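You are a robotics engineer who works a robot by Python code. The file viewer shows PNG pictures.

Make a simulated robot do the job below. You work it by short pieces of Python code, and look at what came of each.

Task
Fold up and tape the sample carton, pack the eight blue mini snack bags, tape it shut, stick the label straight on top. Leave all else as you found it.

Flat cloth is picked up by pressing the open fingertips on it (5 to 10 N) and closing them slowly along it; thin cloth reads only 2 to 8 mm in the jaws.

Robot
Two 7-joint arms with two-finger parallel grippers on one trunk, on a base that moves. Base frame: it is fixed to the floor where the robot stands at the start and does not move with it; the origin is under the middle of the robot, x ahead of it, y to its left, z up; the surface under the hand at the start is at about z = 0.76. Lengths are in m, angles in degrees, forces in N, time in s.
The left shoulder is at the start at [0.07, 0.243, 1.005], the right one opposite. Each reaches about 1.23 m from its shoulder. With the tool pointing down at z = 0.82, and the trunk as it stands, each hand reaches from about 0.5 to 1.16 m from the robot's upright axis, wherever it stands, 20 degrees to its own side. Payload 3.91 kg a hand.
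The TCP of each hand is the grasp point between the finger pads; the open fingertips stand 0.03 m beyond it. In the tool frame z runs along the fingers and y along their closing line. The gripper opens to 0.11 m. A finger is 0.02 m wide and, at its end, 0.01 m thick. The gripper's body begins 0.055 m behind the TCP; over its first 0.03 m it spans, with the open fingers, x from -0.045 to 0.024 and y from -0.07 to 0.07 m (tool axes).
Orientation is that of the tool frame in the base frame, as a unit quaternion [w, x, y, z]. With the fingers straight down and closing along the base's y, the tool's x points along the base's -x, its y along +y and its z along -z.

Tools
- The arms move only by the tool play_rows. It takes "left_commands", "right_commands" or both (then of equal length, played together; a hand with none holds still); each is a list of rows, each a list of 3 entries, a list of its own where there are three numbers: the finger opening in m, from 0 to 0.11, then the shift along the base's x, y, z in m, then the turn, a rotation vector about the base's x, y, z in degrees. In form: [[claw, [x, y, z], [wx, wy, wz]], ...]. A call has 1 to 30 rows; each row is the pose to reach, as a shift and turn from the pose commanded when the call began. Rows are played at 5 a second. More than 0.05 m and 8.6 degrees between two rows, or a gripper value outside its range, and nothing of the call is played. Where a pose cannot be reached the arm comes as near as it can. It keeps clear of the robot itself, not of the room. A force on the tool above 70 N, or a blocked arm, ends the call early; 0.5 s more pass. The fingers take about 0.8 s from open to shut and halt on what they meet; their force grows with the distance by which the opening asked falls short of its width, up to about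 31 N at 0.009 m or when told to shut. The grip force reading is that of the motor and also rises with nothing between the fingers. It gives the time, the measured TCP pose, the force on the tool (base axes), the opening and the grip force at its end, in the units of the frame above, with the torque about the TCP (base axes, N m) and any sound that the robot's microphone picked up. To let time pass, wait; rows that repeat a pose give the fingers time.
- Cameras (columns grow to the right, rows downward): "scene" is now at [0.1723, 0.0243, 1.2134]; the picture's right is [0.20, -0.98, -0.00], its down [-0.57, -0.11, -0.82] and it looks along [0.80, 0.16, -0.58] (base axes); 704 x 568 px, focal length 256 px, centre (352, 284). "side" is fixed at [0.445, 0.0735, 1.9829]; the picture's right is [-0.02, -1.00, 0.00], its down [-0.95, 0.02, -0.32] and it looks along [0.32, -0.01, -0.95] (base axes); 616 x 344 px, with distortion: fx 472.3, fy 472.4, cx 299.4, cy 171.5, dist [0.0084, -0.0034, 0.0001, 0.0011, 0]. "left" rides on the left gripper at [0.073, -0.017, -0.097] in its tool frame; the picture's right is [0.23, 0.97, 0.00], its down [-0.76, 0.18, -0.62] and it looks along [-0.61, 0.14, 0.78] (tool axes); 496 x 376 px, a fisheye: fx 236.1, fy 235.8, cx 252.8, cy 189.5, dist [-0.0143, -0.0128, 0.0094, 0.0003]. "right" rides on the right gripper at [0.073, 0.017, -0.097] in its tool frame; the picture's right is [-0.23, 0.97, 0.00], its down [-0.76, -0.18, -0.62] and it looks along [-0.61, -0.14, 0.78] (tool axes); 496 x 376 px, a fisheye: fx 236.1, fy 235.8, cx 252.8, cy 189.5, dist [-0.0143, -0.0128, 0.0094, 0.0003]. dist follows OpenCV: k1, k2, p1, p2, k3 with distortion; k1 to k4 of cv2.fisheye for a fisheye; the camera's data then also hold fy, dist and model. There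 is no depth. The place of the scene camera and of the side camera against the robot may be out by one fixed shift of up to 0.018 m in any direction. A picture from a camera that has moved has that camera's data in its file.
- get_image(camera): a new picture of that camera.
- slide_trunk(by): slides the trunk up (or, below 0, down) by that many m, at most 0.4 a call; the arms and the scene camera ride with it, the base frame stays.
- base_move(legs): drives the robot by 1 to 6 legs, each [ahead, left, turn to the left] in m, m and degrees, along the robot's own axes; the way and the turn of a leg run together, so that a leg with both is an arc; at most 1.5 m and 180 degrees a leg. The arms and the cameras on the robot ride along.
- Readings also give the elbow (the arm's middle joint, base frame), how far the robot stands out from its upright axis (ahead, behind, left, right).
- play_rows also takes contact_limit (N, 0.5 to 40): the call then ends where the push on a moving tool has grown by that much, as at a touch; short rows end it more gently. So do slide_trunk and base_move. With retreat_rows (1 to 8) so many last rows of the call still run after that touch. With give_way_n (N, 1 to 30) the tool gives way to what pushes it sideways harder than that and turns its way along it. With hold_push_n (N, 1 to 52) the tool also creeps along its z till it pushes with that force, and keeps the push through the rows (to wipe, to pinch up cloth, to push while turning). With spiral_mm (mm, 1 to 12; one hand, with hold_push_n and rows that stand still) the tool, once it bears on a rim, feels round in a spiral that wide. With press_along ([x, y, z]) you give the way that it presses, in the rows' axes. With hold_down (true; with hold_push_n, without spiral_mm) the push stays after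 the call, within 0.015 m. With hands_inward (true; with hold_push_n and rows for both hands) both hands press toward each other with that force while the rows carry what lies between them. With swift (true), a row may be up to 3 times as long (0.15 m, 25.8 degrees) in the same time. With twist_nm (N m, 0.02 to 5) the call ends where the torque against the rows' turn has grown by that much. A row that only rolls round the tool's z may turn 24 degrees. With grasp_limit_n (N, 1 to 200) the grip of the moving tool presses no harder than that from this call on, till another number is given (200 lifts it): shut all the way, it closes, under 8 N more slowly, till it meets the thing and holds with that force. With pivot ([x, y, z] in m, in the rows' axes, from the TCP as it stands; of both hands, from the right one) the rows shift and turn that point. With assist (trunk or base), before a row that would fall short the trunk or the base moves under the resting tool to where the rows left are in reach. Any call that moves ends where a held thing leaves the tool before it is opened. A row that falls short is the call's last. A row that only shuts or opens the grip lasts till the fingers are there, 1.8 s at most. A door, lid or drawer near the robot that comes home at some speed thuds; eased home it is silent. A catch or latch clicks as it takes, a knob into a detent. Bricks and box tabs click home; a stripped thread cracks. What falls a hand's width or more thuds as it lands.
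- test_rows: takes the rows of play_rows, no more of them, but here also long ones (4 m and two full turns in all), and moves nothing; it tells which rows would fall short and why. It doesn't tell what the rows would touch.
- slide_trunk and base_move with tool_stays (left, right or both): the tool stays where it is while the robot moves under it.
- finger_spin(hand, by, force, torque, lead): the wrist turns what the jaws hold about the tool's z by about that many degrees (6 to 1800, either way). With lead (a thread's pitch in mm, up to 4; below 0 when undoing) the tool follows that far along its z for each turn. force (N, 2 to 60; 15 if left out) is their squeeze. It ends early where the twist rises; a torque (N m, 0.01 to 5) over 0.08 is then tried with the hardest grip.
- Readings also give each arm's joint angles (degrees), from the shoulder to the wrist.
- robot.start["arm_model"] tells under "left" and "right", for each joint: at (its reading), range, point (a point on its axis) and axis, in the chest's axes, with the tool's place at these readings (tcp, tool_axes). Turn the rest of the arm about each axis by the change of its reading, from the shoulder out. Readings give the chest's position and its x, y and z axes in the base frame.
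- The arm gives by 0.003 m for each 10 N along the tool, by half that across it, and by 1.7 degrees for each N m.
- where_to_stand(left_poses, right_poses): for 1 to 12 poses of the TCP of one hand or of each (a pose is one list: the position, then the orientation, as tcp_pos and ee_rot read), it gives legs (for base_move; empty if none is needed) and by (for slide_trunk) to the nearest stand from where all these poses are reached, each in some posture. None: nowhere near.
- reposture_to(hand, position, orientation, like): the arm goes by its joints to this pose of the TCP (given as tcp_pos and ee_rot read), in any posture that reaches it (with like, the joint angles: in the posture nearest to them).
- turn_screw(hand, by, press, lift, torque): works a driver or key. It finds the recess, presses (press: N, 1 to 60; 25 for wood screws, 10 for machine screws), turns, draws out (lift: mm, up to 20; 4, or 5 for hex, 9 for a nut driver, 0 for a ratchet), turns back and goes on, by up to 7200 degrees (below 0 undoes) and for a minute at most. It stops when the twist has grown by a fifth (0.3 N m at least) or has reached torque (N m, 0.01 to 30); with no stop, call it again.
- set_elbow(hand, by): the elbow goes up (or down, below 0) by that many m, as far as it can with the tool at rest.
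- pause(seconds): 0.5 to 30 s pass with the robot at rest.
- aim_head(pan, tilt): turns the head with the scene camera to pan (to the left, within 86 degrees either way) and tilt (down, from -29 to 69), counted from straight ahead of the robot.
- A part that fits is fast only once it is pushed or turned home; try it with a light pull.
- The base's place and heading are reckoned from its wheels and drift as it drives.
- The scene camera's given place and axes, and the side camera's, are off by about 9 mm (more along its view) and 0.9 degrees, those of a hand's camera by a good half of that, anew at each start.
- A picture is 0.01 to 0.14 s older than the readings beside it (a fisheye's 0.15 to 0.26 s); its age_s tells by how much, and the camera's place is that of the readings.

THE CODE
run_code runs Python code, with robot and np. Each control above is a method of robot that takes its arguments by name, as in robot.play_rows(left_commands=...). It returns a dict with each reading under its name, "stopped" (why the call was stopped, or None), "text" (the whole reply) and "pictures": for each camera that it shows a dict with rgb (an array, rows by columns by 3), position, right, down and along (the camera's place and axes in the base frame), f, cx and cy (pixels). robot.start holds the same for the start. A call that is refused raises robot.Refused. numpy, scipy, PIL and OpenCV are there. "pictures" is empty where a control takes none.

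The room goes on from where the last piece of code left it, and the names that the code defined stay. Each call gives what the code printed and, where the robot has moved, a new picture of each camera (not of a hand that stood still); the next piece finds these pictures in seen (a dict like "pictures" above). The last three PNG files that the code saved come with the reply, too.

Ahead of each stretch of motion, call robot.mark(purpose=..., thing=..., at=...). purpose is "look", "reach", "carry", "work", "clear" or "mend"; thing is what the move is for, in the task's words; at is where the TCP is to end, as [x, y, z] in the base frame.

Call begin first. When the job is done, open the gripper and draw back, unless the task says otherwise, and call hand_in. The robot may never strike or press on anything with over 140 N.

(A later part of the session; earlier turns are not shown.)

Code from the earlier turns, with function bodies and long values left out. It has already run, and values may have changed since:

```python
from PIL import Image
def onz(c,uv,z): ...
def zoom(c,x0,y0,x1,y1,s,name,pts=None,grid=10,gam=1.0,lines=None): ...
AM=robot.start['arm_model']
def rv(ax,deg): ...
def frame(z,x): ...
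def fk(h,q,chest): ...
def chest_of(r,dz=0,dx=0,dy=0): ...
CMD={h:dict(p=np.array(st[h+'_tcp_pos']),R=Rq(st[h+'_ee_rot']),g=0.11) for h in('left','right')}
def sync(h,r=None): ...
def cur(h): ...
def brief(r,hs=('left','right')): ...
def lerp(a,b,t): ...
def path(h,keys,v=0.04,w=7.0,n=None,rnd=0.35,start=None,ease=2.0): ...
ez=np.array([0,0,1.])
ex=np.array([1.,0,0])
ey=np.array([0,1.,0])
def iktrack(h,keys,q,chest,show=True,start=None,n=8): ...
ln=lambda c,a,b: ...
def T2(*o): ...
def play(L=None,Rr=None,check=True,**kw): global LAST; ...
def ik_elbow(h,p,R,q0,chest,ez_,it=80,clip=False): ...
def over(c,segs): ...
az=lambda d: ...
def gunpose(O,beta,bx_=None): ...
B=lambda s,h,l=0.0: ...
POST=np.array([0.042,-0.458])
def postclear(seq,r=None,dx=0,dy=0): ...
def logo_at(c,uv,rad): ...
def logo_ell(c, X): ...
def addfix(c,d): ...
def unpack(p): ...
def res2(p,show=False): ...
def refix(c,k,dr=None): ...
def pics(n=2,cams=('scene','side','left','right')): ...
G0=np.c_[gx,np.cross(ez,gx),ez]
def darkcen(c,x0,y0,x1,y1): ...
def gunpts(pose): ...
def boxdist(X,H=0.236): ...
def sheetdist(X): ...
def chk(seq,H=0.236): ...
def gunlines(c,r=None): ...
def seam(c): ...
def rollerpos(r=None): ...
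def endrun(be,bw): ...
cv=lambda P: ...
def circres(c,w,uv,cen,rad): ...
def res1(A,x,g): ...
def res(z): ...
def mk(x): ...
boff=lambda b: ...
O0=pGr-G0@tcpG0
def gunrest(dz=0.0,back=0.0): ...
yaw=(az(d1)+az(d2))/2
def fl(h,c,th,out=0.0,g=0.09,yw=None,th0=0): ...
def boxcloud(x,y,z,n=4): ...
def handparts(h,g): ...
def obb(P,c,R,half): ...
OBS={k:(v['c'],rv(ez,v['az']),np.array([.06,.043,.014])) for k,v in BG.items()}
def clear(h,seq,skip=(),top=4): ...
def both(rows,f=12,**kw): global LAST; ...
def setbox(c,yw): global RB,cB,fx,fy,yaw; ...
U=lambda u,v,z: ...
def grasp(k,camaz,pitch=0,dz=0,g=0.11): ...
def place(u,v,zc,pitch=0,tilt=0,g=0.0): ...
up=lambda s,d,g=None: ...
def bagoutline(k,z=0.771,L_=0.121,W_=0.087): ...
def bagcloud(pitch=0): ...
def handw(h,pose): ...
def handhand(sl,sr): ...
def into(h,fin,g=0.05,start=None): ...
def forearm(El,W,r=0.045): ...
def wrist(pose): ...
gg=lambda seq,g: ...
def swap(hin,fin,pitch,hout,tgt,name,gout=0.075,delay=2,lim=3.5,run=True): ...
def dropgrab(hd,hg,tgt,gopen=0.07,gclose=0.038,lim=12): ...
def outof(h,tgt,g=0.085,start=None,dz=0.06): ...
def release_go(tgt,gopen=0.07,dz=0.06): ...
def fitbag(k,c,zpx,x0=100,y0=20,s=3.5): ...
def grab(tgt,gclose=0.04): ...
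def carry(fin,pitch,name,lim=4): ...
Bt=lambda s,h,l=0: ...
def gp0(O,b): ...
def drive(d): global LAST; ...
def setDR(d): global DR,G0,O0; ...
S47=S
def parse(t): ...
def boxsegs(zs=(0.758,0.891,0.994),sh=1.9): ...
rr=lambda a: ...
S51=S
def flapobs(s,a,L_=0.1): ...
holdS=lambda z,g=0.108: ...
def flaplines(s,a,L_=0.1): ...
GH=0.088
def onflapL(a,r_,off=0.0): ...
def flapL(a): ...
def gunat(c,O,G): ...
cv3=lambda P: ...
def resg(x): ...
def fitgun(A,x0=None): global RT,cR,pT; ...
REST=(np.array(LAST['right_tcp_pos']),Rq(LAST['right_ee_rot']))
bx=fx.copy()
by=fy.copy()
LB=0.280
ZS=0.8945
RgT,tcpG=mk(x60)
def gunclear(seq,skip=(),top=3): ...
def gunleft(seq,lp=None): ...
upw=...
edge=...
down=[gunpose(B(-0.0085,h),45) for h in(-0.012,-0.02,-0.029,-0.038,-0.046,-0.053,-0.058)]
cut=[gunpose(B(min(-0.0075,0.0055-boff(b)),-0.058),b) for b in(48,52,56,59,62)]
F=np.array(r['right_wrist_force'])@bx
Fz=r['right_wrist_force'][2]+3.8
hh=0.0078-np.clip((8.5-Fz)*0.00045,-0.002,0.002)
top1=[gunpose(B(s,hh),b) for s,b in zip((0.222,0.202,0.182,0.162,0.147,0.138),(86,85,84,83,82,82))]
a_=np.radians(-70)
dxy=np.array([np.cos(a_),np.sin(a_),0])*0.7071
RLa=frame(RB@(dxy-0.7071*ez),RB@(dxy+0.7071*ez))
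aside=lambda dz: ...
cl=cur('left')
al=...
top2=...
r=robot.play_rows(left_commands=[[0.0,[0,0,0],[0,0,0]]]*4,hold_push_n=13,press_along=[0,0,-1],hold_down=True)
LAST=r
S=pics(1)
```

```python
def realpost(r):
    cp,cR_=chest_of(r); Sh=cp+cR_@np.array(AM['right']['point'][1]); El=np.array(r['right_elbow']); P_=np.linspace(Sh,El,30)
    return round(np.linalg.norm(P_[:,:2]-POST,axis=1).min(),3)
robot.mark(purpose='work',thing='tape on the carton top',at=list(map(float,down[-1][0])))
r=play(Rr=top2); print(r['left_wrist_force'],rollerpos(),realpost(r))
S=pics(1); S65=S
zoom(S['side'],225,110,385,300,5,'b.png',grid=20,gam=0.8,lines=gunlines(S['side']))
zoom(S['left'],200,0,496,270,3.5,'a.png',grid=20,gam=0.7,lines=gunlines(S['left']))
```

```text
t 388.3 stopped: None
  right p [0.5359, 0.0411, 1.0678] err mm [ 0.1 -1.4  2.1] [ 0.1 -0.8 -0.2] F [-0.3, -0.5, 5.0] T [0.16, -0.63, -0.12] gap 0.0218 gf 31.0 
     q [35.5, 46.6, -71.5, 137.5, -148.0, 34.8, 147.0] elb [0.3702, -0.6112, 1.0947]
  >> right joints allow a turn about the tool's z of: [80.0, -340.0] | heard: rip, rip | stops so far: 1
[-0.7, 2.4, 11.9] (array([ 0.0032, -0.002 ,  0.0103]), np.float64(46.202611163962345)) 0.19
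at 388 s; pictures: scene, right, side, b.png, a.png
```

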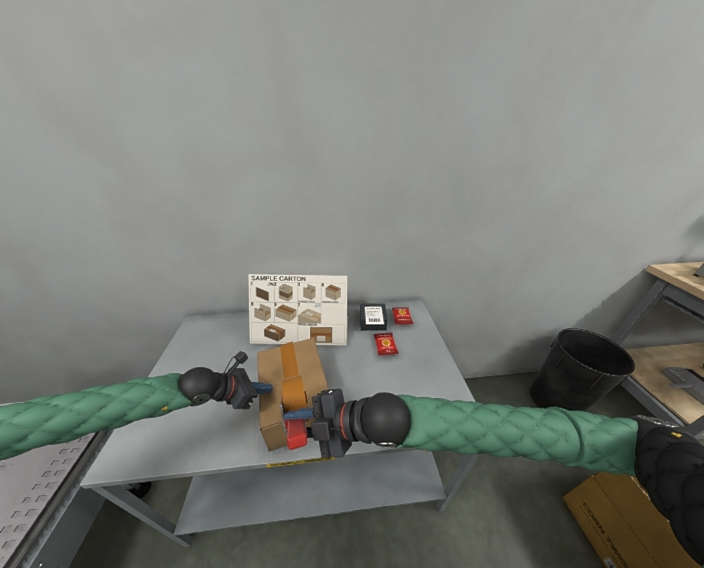

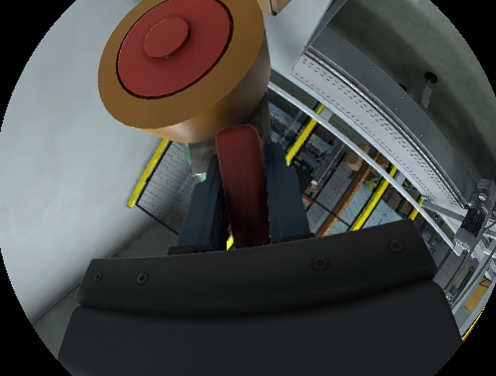

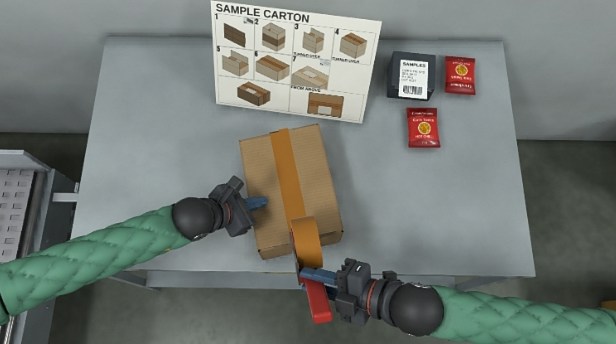

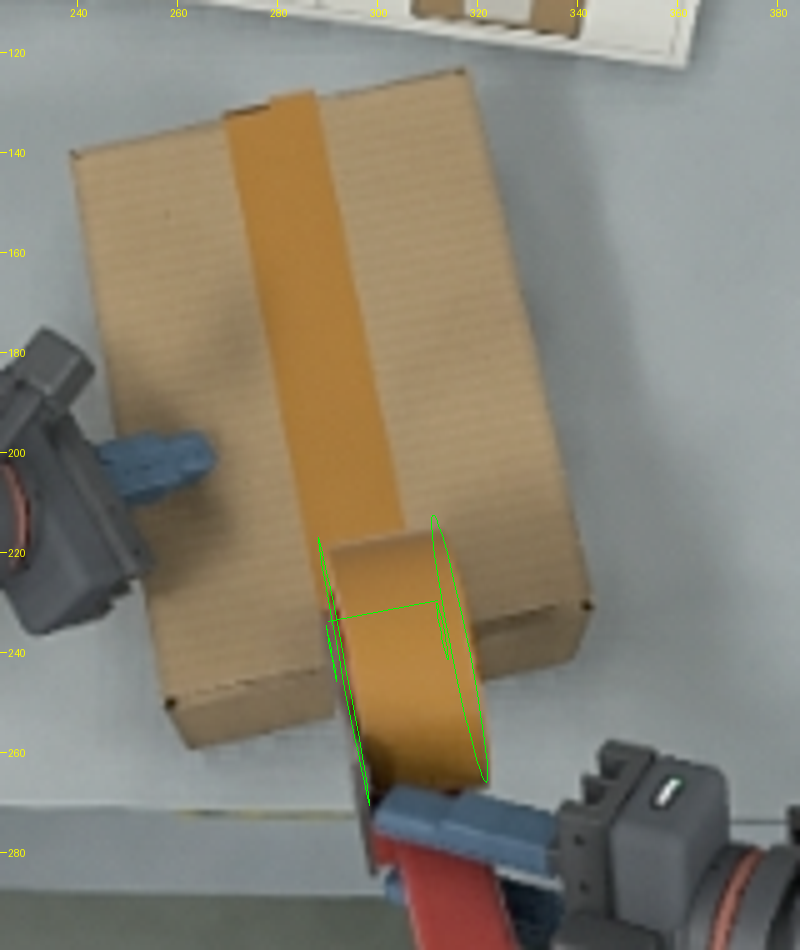

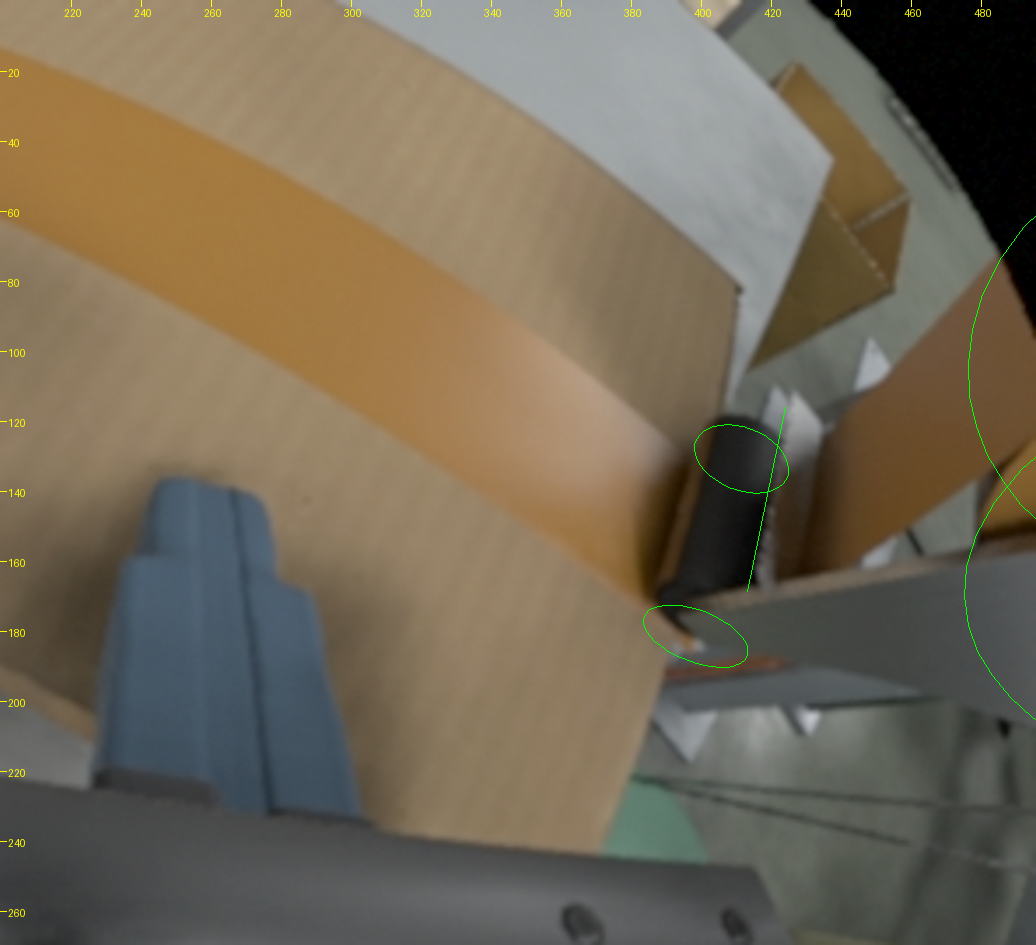

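```python
lq=0.001
edge=[gunpose(B(s,h,lq),b) for s,h,b in((-0.008,0.0075,46),(-0.016,0.007,45),(-0.020,0.002,45),(-0.017,-0.003,45),(-0.0105,-0.005,45))]
r=play(Rr=edge+[gunpose(B(-0.0095,-0.012,lq),45)]); print(r['left_wrist_force'],rollerpos(),realpost(r))
F=-np.array(r['right_wrist_force'])@bx; rp=rollerpos()[0]; print(F)
if rp[2]<-0.008 and F<7:
    sw=-0.0095+np.clip((3.8-F)*0.0009,-0.002,0.003); print(sw)
    r=play(Rr=[gunpose(B(sw,h,lq),45) for h in(-0.019,-0.028,-0.037,-0.046,-0.053,-0.058)]); print(r['left_wrist_force'],rollerpos(),realpost(r))
```

```text
t 389.8 stopped: None
  right p [0.5184, 0.0387, 1.0427] err mm [-1.2 -2.  -0.3] [-0.1  1.3  0.4] F [-3.9, -0.3, -4.1] T [-0.12, 0.87, 0.11] gap 0.0218 gf 31.3 
     q [27.1, 45.7, -66.5, 137.0, -146.4, 34.9, 139.4] elb [0.3264, -0.6059, 1.0607]
  >> right joints allow a turn about the tool's z of: [90.0, -330.0] | stops so far: 1
[-0.8, 1.6, 12.3] (array([-0.0147,  0.0005, -0.0149]), np.float64(46.25385192710475)) 0.179
3.8934673333031156
-0.009584120599972804
t 391.4 stopped: None
  right p [0.5198, 0.0386, 0.9984] err mm [ 0.2 -2.1  1.4] [-0.1  1.4  0.4] F [-4.4, -0.9, -4.3] T [-0.21, 0.87, 0.04] gap 0.0218 gf 30.7 
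     q [22.2, 44.7, -65.0, 133.2, -145.0, 32.0, 133.3] elb [0.3014, -0.5991, 1.0372]
  >> right joints allow a turn about the tool's z of: [90.0, -330.0] | heard: rip | stops so far: 1
[-1.5, 1.2, 13.3] (array([-0.0137,  0.0003, -0.0595]), np.float64(46.39062455248562)) 0.172
at 391 s; pictures: scene, right, side
```

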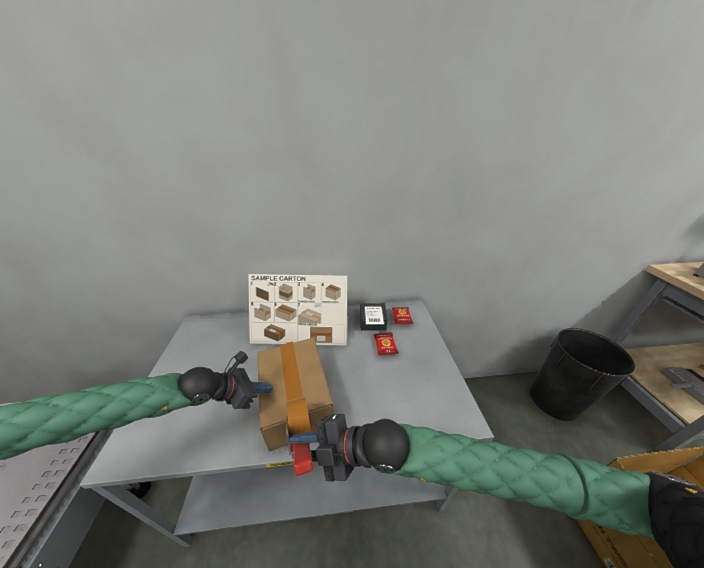

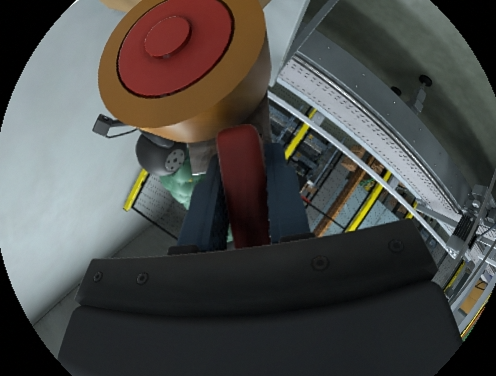

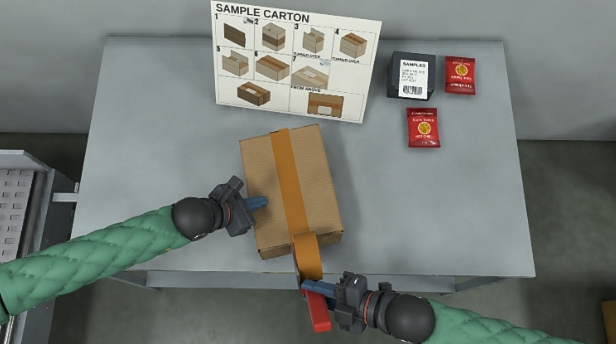

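```python
cut=[gunpose(B(min(-0.0095,0.004-boff(b)),-0.058,lq),b) for b in(48,52,56,59,62)]
robot.mark(purpose='work',thing='cut the tape',at=list(map(float,cut[-1][0])))
r=play(Rr=cut); print(r['left_wrist_force'],rollerpos(),realpost(r))
```

```text
t 392.8 stopped: None
  right p [0.5661, 0.0482, 1.027] err mm [-2.4 -1.   2.1] [-0.   1.8  0.9] F [-8.8, -1.7, -0.7] T [-0.14, 1.33, 0.34] gap 0.0222 gf 30.5 
     q [34.2, 42.9, -66.5, 129.7, -123.6, 41.1, 138.4] elb [0.3784, -0.5872, 1.0731]
  >> right joints allow a turn about the tool's z of: [70.0, -360.0] | heard: snap | stops so far: 1
[1.5, 1.6, 12.1] (array([-0.0207,  0.0023, -0.0579]), np.float64(63.81607344088295)) 0.196
at 393 s; pictures: scene, right, side
```

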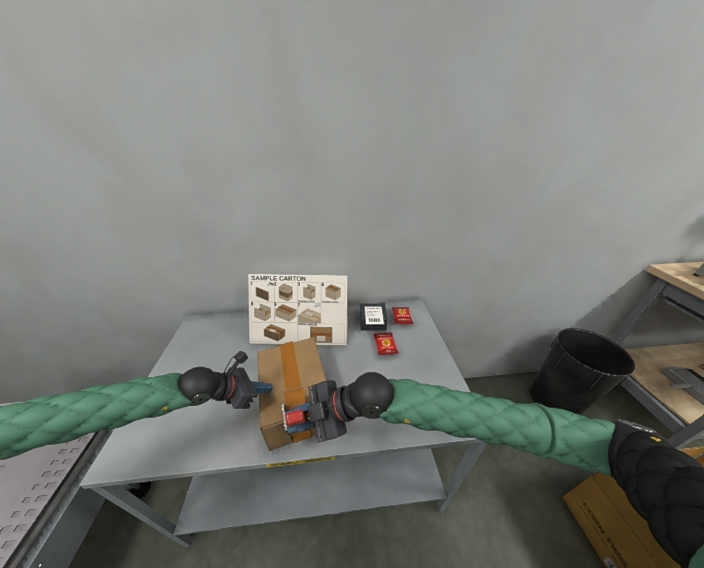

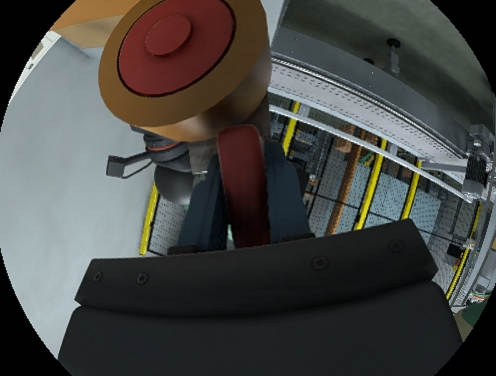

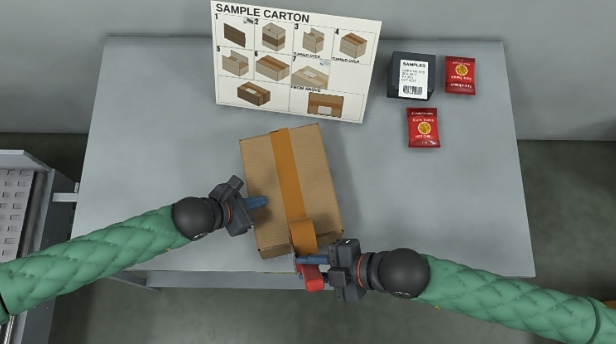

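```python
def gunrest(dz=0.0): return (O0+G0@tcpG+ez*dz,G0@RgT,0.0)
print(O0,az(G0[:,0]),gunrest()[0],REST[0])
k1=gunpose(B(-0.046,-0.035,0),60); kend=gunrest(0.010); k4=gunrest(0.05)
k2=(k1[0]+np.array([0.008,-0.05,0.075]),lerp(k1,k4,0.08)[1],0.0)
kmid=(np.array([0.64,-0.24,1.06]),lerp(k1,k4,0.45)[1],0.0); k3=(np.array([0.80,-0.43,0.92]),lerp(k1,k4,0.92)[1],0.0)
seq=path('right',[k1,k2,kmid,k3,k4,kend],v=0.04,w=6.5)
gc=gunclear(seq[2:-2]); print(len(seq),gc,postclear(seq)); assert gc[0][1][0]>0.012
sync('left'); CMD['left']['p']=CMD['left']['p']-ez*0.003; cl=cur('left')
al=[cl]*2+path('left',[(cl[0]+ez*0.03,cl[1],0.0),(cl[0]+ez*0.07+by*0.07,cl[1],0.0)],v=0.03)
robot.mark(purpose='carry',thing='tape gun',at=list(map(float,gunrest()[0])))
r=play(L=al,Rr=seq); print(realpost(r))
S=pics(2); S66=S
zoom(S['scene'],240,325,350,460,7,'a.png',grid=10,gam=0.8)
zoom(S['side'],380,40,560,280,4,'b.png',lines=gunlines(S['side']),grid=20)
im=Image.fromarray(S51['left']['rgb'][140:260,280:410]).resize((130*8,120*8),Image.LANCZOS).rotate(125,expand=True); im.save('c.png')
```

```text
[ 1.037  -0.4496  0.7879] 6.910083734854459 [ 0.8371 -0.4445  0.7949] [ 0.8447 -0.4384  0.7927]
22 [('box', (0.02, 0)), ('r1', (0.033, 17)), ('r2', (0.046, 17))] 0.135
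t 398.5 stopped: None
  left p [0.719, 0.2408, 0.9886] err mm [ 0.8  0.7 -1.3] [0.5 0.6 0. ] F [0.0, 0.4, 0.4] T [-0.02, -0.02, 0.0] gap 0.0 gf 24.1 
     q [70.5, 66.1, -101.0, 118.1, -106.3, 24.6, -7.5] elb [0.3638, 0.7205, 1.3198]
  right p [0.8371, -0.446, 0.8057] err mm [ 0.  -1.5  0.8] [-0.1  0.2  0. ] F [0.0, 0.5, -4.4] T [-0.13, 0.3, -0.01] gap 0.0222 gf 30.9 
     q [42.2, 60.2, -75.3, 92.9, -144.5, 33.8, 47.9] elb [0.3376, -0.6967, 1.195]
  >> left joints allow a turn about the tool's z of: [220.0, -180.0] | right joints allow a turn about the tool's z of: [200.0, -260.0] | stops so far: 1
0.17
at 399 s; pictures: scene, right, left, side, a.png, b.png, c.png
```

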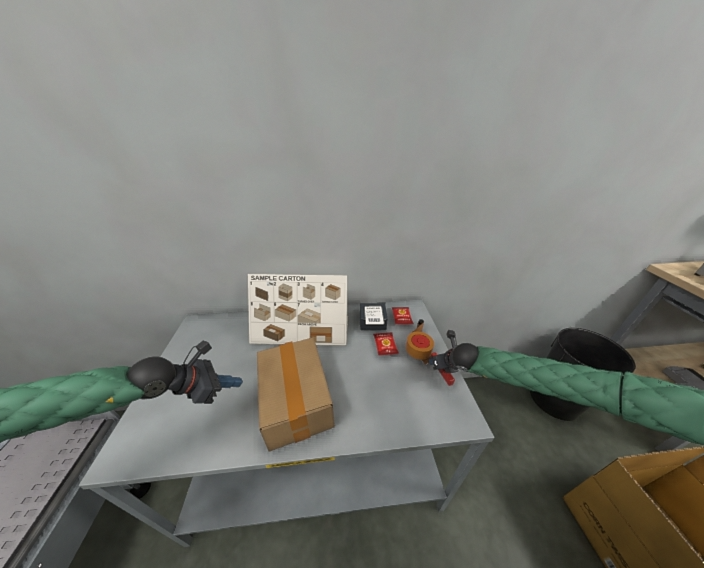

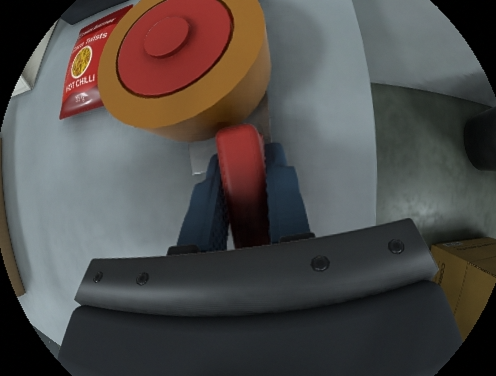

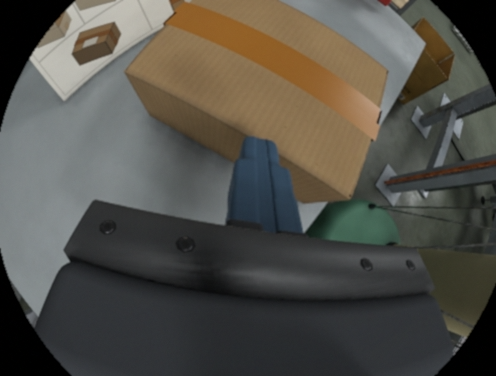

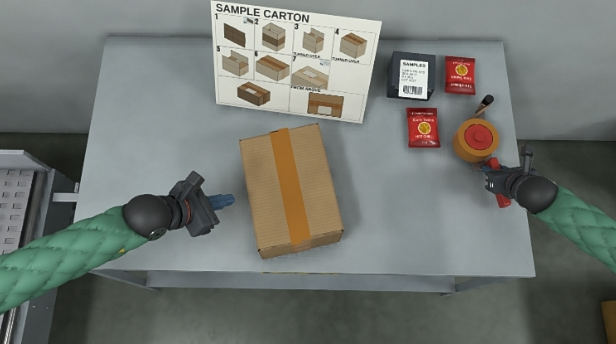

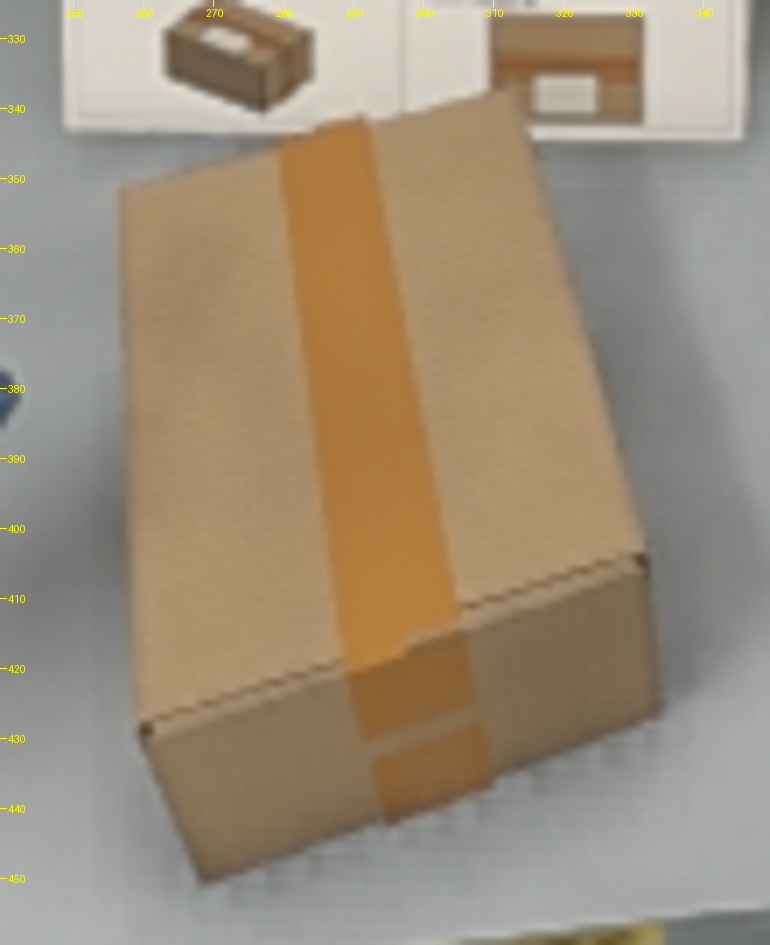

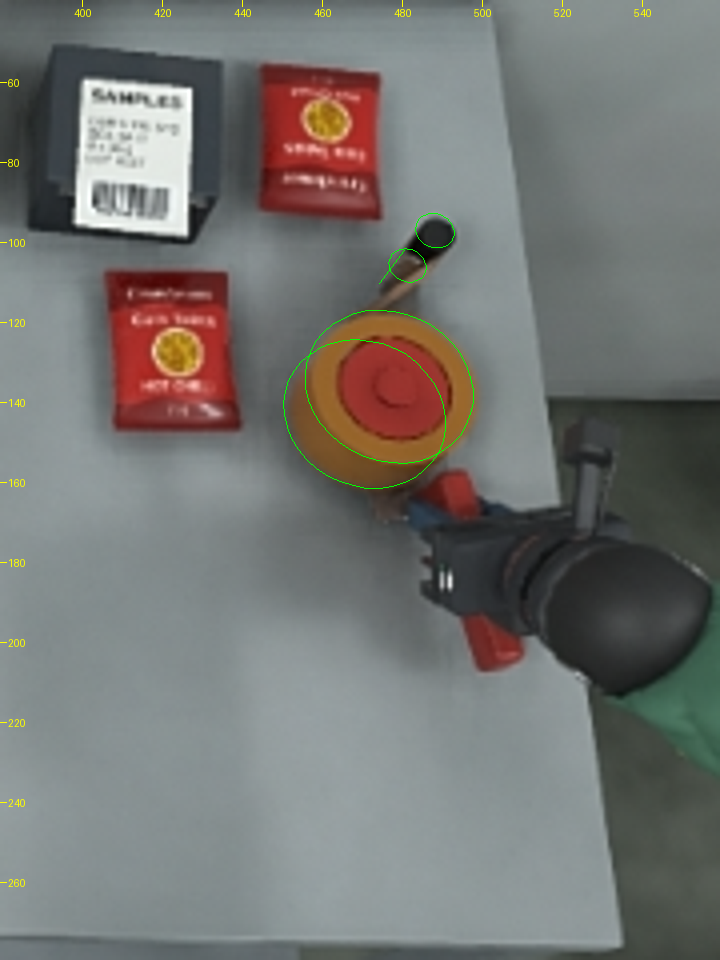

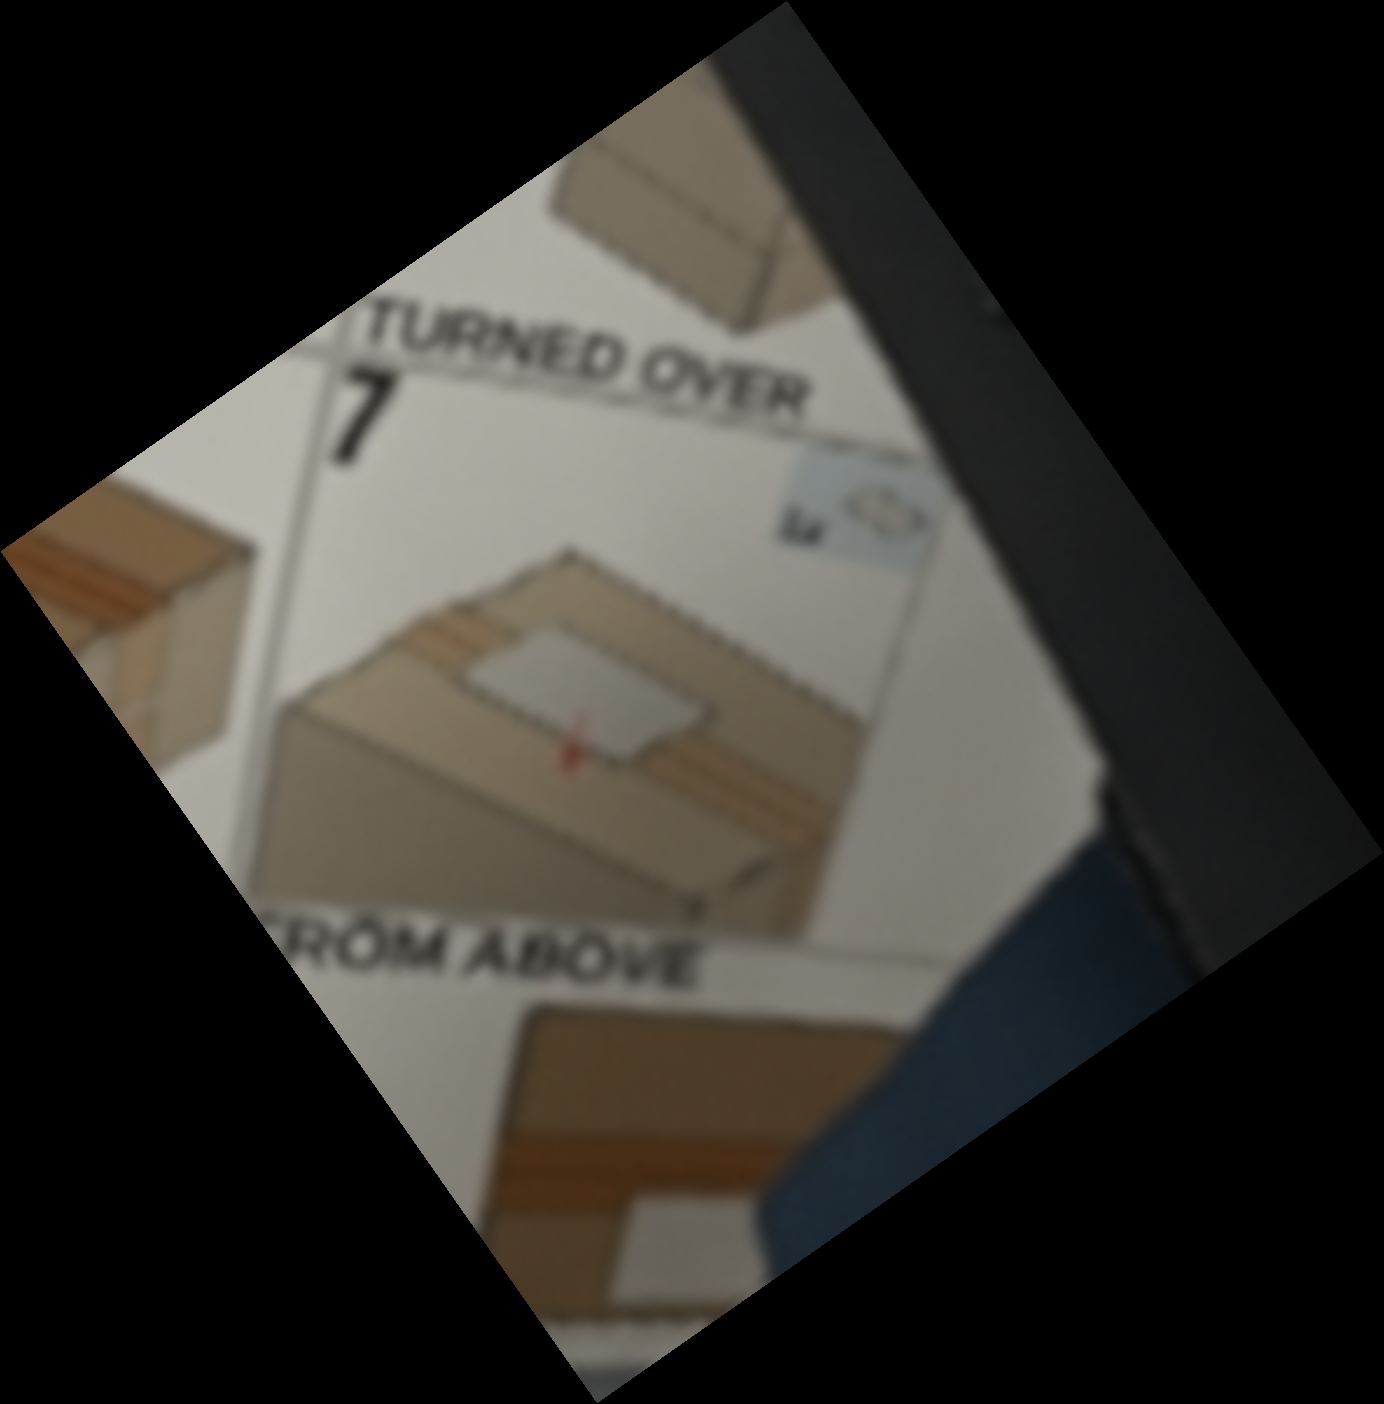

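```python
robot.mark(purpose='carry',thing='tape gun',at=list(map(float,gunrest()[0])))
r=play(Rr=[gunrest(d) for d in(0.006,0.003,0.0,-0.002)],contact_limit=2.5)
S=pics(4); S67=S
zoom(S['side'],378,42,446,110,14,'a.png',grid=5,gam=0.6)
zoom(S['scene'],352,296,396,338,22,'b.png',grid=5,gam=0.6)
zoom(S47['right'],195,0,315,40,9,'c.png',grid=10,gam=0.6)
```

```text
t 400.1 stopped: stopped in row 4 (right hand): the force on the tool changed by as much as was asked; the commanded pose now lies on the row's line, as far along as the tool got
  right p [0.8369, -0.4453, 0.7947] err mm [-0.2 -0.8  1.8] [-0.3  0.   0.1] F [1.1, 0.0, -4.2] T [-0.11, 0.31, 0.01] gap 0.0222 gf 30.5 
     q [41.3, 59.5, -75.0, 91.9, -145.4, 33.2, 48.2] elb [0.3355, -0.692, 1.1881]
  >> right joints allow a turn about the tool's z of: [200.0, -260.0] | stops so far: 1 | stopped in row 4 (right hand): the force on the tool changed by as much as was asked; the commanded pose now lies on the row's line, as far along as the tool got
at 400 s; pictures: scene, right, side, a.png, b.png, c.png
```

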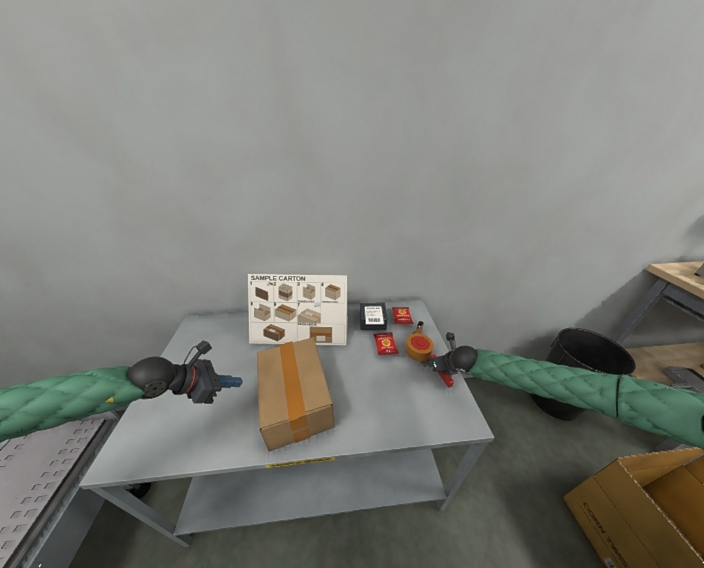

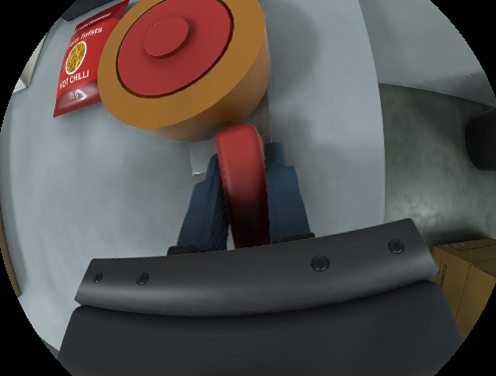

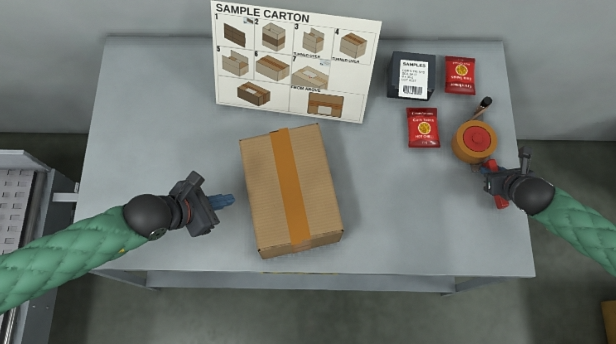

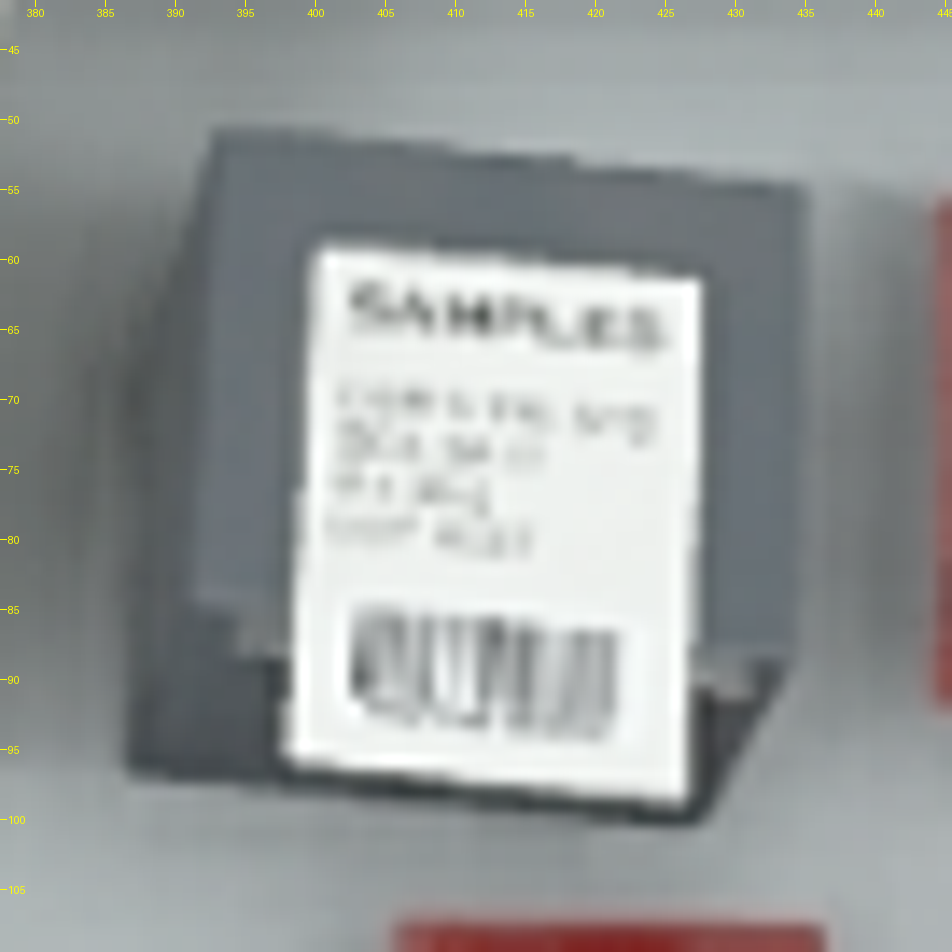

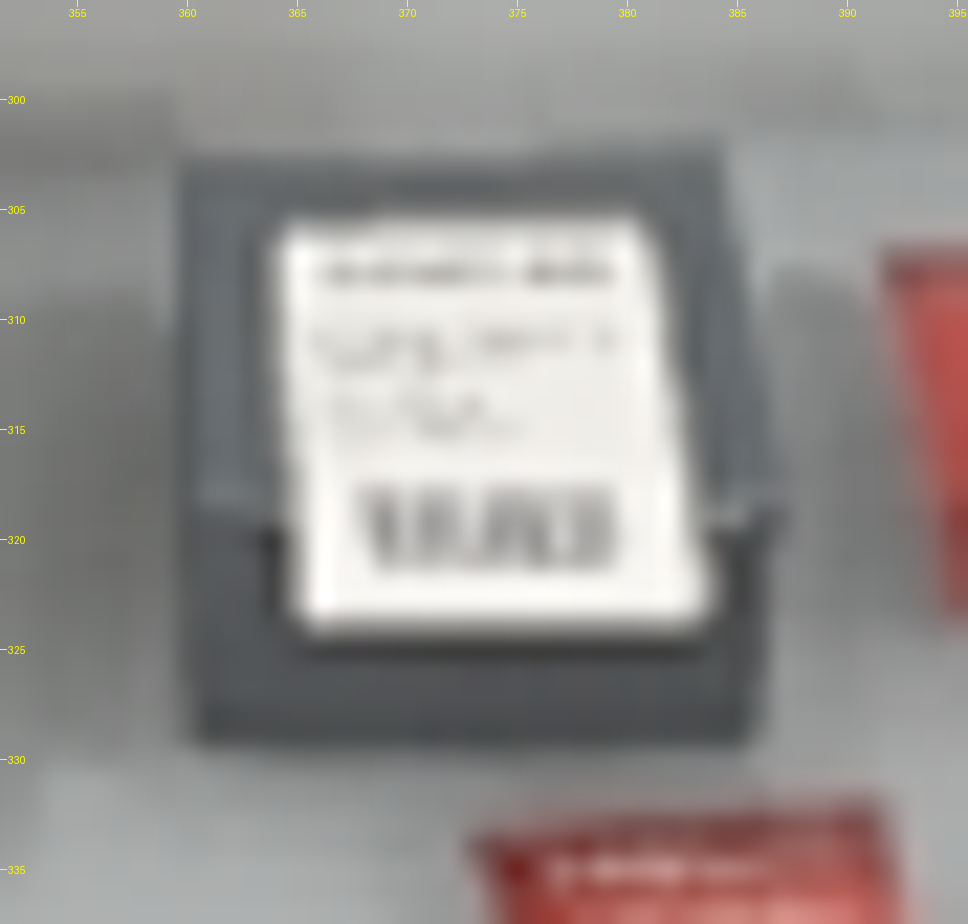

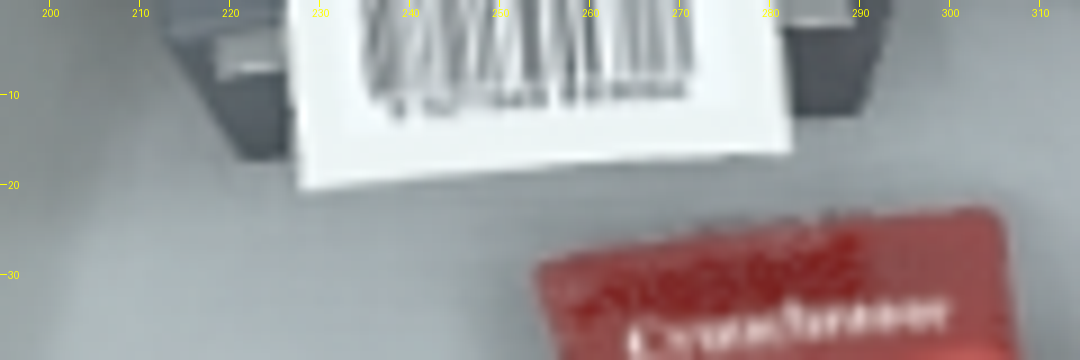

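```python
print('label')
nl=T2((S['side'],(397.7,96.2)),(S['scene'],(365,324.2)),(S47['right'],(227.8,20.7)))
nr=T2((S['side'],(426.5,99)),(S['scene'],(383.9,323.8)),(S47['right'],(282.5,16.5)))
fr=T2((S['side'],(427.6,61.4)),(S['scene'],(380.7,305.3))); fl2=T2((S['side'],(399.7,59)),(S['scene'],(364,305.8)))
print('plate'); T2((S['side'],(394.7,88.3)),(S47['right'],(218.7,8.2))); T2((S['side'],(431,91.3)),(S47['right'],(289,2.2)))
print('printer'); T2((S['side'],(391,84.5)),(S47['right'],(213,3.8)),(S['scene'],(360.3,318.5))); 
print(onz(S['side'],np.array([(386.3,97),(427.5,100.5)]),0.758),onz(S47['right'],np.array([(221.5,17.5),(290,12.3)]),0.758))
z=(nl[2]+nr[2])/2
Q=onz(S['side'],np.array([(397.7,96.2),(426.5,99),(427.6,61.4),(399.7,59),(392.7,50.7),(435,54.7),(434.3,88.5),(391,84.5)]),z); print(Q.round(4))
print(az(Q[3]-Q[0]),az(Q[2]-Q[1]),az(Q[0]-Q[1]),np.linalg.norm(Q[3]-Q[0]),np.linalg.norm(Q[1]-Q[0]))
```

```text
label
[ 1.0455 -0.2035  0.8266] [0.5, 0.2, 0.8]
[ 1.0346 -0.2822  0.8276] [0.1, 0.6, 1.6]
[ 1.1439 -0.295   0.8396] [0.3, 0.2]
[ 1.156  -0.2189  0.836 ] [0.0, 0.0]
plate
[ 1.0645 -0.1957  0.8395] [0.4, 0.7]
[ 1.0545 -0.2941  0.8344] [0.2, 0.5]
printer
[ 1.0799 -0.1884  0.8302] [0.3, 0.5, 0.1]
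[[ 1.0799 -0.1885  0.758 ]
 [ 1.0653 -0.3057  0.758 ]] [[ 1.0804 -0.1872  0.758 ]
 [ 1.0642 -0.3044  0.758 ]]
[[ 1.0456 -0.2048  0.8271]
 [ 1.0349 -0.282   0.8271]
 [ 1.1515 -0.2981  0.8271]
 [ 1.1615 -0.2211  0.8271]
 [ 1.1888 -0.2039  0.8271]
 [ 1.1723 -0.3212  0.8271]
 [ 1.0662 -0.3069  0.8271]
 [ 1.0819 -0.1897  0.8271]]
-7.9977189499629535 -7.854110607573956 82.08828578025295 0.11697184253738534 0.07796246108471629
at 400 s; pictures: none, as the robot has not moved
```

```python
r1c=onz(S['side'],np.array([(405.5,107.5),(436,107.5),(439.5,146.5),(408,146.5)]),0.771); print(r1c.round(3))
OBS['r1']=(r1c.mean(0),rv(ez,az(r1c[0]-r1c[3]+r1c[1]-r1c[2])),np.array([.061,.044,.015]))
laz=-8.0; Rl=rv(ez,laz); lx=Rl@ex; ly=Rl@ey; ZL=0.831
NL=onz(S['side'],np.array([(397.7,96.2)]),ZL)[0]; NR=onz(S['side'],np.array([(426.5,99)]),ZL)[0]; NC=(NL+NR)/2; print(NL,NR)
OBS['printer']=(np.r_[(NC+lx*(0.034+0.054))[:2],0.794],Rl,np.array([.054,.06,.036]))
OBS['plate']=(NC+lx*0.027-ez*0.002,Rl,np.array([.007,.05,.0015]))
OBS['roll']=(O0+G0@np.array([-0.1057,0.0602,0]),G0,np.array([.055,.055,.03])); OBS['handle']=(O0+G0@np.array([-0.23,0.032,0]),G0,np.array([.07,.011,.017]))
def RH(a,pitch): return rv(ez,a)@rv(ey,pitch)@frame(ex,-ey)
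def lgrasp(back=0.0,dz=0.0,g=0.024,ov=0.013,lat=0.020,pitch=10):
    R=RH(laz,pitch); return (NC+lx*(ov-back)+ly*lat+ez*dz-R[:,2]*0.03,R,g)
for lat in(0.0,0.01,0.02,0.026): print(lat,clear('right',[lgrasp(lat=lat)],top=5))
Rp=RH(yaw,10); plc=(U(-0.060,-0.035,ZS+0.018)-Rp[:,2]*0.03,Rp,0.0); print(clear('right',[plc]))
ch=chest_of(LAST)
for nm,P_ in(('grasp',lgrasp()),('pre',lgrasp(0.06,0.01)),('place',plc)):
    for ezz in(1.0,1.1,1.2,1.3):
        for seed in([50,50,-80,80,-140,40,130],[50,50,-80,80,0,-40,0]):
            q,e,pts=ik_elbow('right',P_[0],P_[1],seed,ch,ezz,it=150); q[4]=(q[4]+180)%360-180; q[6]=(q[6]+180)%360-180
            if e<1e-3: print(nm,ezz,q.round(0),pts[3].round(2))
```

```text
[[ 1.039 -0.237  0.771]
 [ 1.036 -0.323  0.771]
 [ 0.918 -0.319  0.771]
 [ 0.92  -0.232  0.771]]
[ 1.0436 -0.2039  0.831 ] [ 1.0329 -0.2808  0.831 ]
0.0 [('r1', -0.009, 'body', 0), ('plate', 0.012, 'tip', 0), ('table', 0.019, 'body', 0), ('roll', 0.021, 'cam', 0), ('printer', 0.023, 'tip', 0)]
0.01 [('r1', -0.009, 'body', 0), ('plate', 0.012, 'tip', 0), ('table', 0.019, 'body', 0), ('printer', 0.023, 'tip', 0), ('roll', 0.031, 'cam', 0)]
0.02 [('r1', -0.002, 'body', 0), ('plate', 0.012, 'tip', 0), ('table', 0.019, 'body', 0), ('printer', 0.023, 'tip', 0), ('roll', 0.04, 'cam', 0)]
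0.026 [('r1', 0.004, 'body', 0), ('plate', 0.012, 'tip', 0), ('table', 0.019, 'body', 0), ('printer', 0.023, 'tip', 0), ('roll', 0.046, 'cam', 0)]
[('box', 0.006, 'fing', 0), ('table', 0.1, 'body', 0), ('stand', 0.29, 'tip', 0), ('sheet', 0.331, '', 0)]
grasp 1.0 [  33.   25.  -53.   70.  133.   41. -173.] [ 0.42 -0.44  1.  ]
grasp 1.0 [ 33.  25. -53.  70. -47. -41.   7.] [ 0.42 -0.44  1.  ]
grasp 1.1 [  50.   30.  -85.   70.  144.   53. -156.] [ 0.5  -0.49  1.1 ]
grasp 1.1 [ 50.  30. -85.  70. -36. -53.  24.] [ 0.5  -0.49  1.1 ]
grasp 1.2 [  67.   28. -116.   70.  157.   61. -139.] [ 0.58 -0.47  1.2 ]
grasp 1.2 [  67.   28. -116.   70.  -23.  -61.   41.] [ 0.58 -0.47  1.2 ]
grasp 1.3 [  81.   15. -150.   70.  174.   66. -117.] [ 0.65 -0.36  1.3 ]
grasp 1.3 [  81.   15. -150.   70.   -6.  -66.   63.] [ 0.65 -0.36  1.3 ]
pre 1.0 [  30.   29.  -56.   81.  135.   48. -174.] [ 0.39 -0.48  1.  ]
pre 1.0 [ 30.  29. -56.  81. -45. -48.   6.] [ 0.39 -0.48  1.  ]
pre 1.1 [  48.   35.  -86.   81.  145.   59. -158.] [ 0.48 -0.52  1.1 ]
pre 1.1 [ 48.  35. -86.  81. -35. -59.  22.] [ 0.48 -0.52  1.1 ]
pre 1.2 [  66.   32. -115.   81.  155.   67. -142.] [ 0.56 -0.5   1.2 ]
pre 1.2 [  66.   32. -115.   81.  -25.  -67.   38.] [ 0.56 -0.5   1.2 ]
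pre 1.3 [  81.   21. -144.   81.  170.   73. -123.] [ 0.63 -0.41  1.3 ]
pre 1.3 [  81.   21. -144.   81.  -10.  -73.   57.] [ 0.63 -0.41  1.3 ]
place 1.0 [ 33.  29. -81. 111. 136.  69. 179.] [ 0.4  -0.47  1.  ]
place 1.0 [ 33.  29. -81. 111. -44. -69.  -1.] [ 0.4  -0.47  1.  ]
place 1.1 [  52.   28. -104.  111.  144.   81. -167.] [ 0.52 -0.47  1.1 ]
place 1.1 [  52.   28. -104.  111.  -36.  -81.   13.] [ 0.52 -0.47  1.1 ]
place 1.2 [  68.   22. -123.  111.  153.   90. -152.] [ 0.6  -0.42  1.2 ]
place 1.2 [  68.   22. -123.  111.  -27.  -90.   28.] [ 0.6  -0.42  1.2 ]
place 1.3 [  81.   11. -140.  111.  165.   96. -135.] [ 0.66 -0.32  1.3 ]
place 1.3 [  81.   11. -140.  111.  -15.  -96.   45.] [ 0.66 -0.32  1.3 ]
at 400 s; pictures: none, as the robot has not moved
```

```python
RAZ=-7
def lgrasp(back=0.0,dz=0.0,g=0.024,ov=0.013,lat=0.022,pitch=11):
    R=RH(laz+RAZ,pitch); hd=rv(ez,laz+RAZ)@ex
    return (NC+lx*ov-hd*back+ly*lat+ez*dz-R[:,2]*0.03,R,g)
print(clear('right',[lgrasp(),lgrasp(0.03),lgrasp(0.06,0.01)],top=6))
CMD['right']['p']=np.array(LAST['right_tcp_pos']); CMD['right']['R']=G0@RgT
cr=cur('right'); out1=(cr[0]-cr[1][:,2]*0.06,cr[1],0.05); out2=(cr[0]+np.array([-0.04,0.02,0.12]),cr[1],0.03)
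q0=iktrack('right',[out1,out2],LAST['right_joint angles'],ch,show=True)[-1]
tgt=lgrasp(0.09,0.085)
q1,e,pts=ik_elbow('right',tgt[0],tgt[1],[48,35,-86,85,-35,-59,22],ch,1.19); print(q1.round(0),e,pts[3])
sim=[(*fk('right',q0+(q1-q0)*t,ch)[:2],0.03) for t in np.linspace(0,1,15)]
for s in sim: print(s[0].round(3),s[1][:,2].round(2),clear('right',[s],top=2))
```

```text
[('r1', 0.012, 'body', 0), ('plate', 0.012, 'tip', 0), ('table', 0.021, 'body', 1), ('printer', 0.022, 'tip', 0), ('stand', 0.044, 'body', 0), ('roll', 0.061, 'cam', 0)]
right [ 0.802 -0.451  0.843] q [  28.   62.  -57.   99. -143.   40.   40.] worst 0.0001 0.0 elbow [ 0.28 -0.71  1.17] wrist [ 0.69 -0.47  1.  ]
right [ 0.797 -0.425  0.915] q [  27.   63.  -51.  107. -141.   48.   40.] worst 0.0 0.0 elbow [ 0.28 -0.71  1.18] wrist [ 0.68 -0.44  1.07]
[  62.   35. -102.   91.  -20.  -76.   24.] 1.4807476500282129e-06 [ 0.5376 -0.5277  1.19  ]
[ 0.797 -0.425  0.915] [ 0.59  0.1  -0.8 ] [('handle', 0.079, 'tip', 0), ('roll', 0.092, 'tip', 0)]
[ 0.803 -0.366  0.909] [ 0.58  0.3  -0.76] [('roll', 0.075, 'tip', 0), ('handle', 0.086, 'tip', 0)]
[ 0.809 -0.311  0.912] [ 0.58  0.46 -0.67] [('roll', 0.078, 'tip', 0), ('handle', 0.11, 'body', 0)]
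[ 0.817 -0.264  0.921] [ 0.58  0.59 -0.56] [('roll', 0.112, 'body', 0), ('table', 0.126, 'tip', 0)]
[ 0.827 -0.224  0.935] [ 0.6   0.67 -0.43] [('roll', 0.115, 'body', 0), ('r1', 0.136, 'tip', 0)]
[ 0.839 -0.193  0.949] [ 0.63  0.71 -0.3 ] [('roll', 0.129, 'body', 0), ('table', 0.141, 'body', 0)]
[ 0.854 -0.17   0.962] [ 0.68  0.71 -0.19] [('stand', 0.123, 'tip', 0), ('roll', 0.14, 'body', 0)]
[ 0.871 -0.155  0.972] [ 0.74  0.66 -0.09] [('stand', 0.102, 'tip', 0), ('r1', 0.147, 'body', 0)]
[ 0.889 -0.146  0.977] [ 0.81  0.59 -0.03] [('stand', 0.083, 'tip', 0), ('r1', 0.142, 'body', 0)]
[ 0.905 -0.144  0.977] [ 0.88  0.48 -0.  ] [('stand', 0.067, 'tip', 0), ('r1', 0.137, 'body', 0)]
[ 0.921 -0.146  0.971] [ 0.93  0.36 -0.  ] [('stand', 0.055, 'tip', 0), ('r1', 0.13, 'body', 0)]
[ 0.932 -0.153  0.961] [ 0.98  0.22 -0.03] [('stand', 0.045, 'tip', 0), ('r1', 0.121, 'body', 0)]
[ 0.94  -0.163  0.948] [ 0.99  0.07 -0.08] [('stand', 0.046, 'tip', 0), ('r1', 0.112, 'body', 0)]
[ 0.942 -0.176  0.935] [ 0.99 -0.09 -0.14] [('stand', 0.059, 'tip', 0), ('box', 0.101, 'ball', 0)]
[ 0.939 -0.191  0.922] [ 0.95 -0.25 -0.19] [('stand', 0.079, 'tip', 0), ('box', 0.087, 'ball', 0)]
at 400 s; pictures: none, as the robot has not moved
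```

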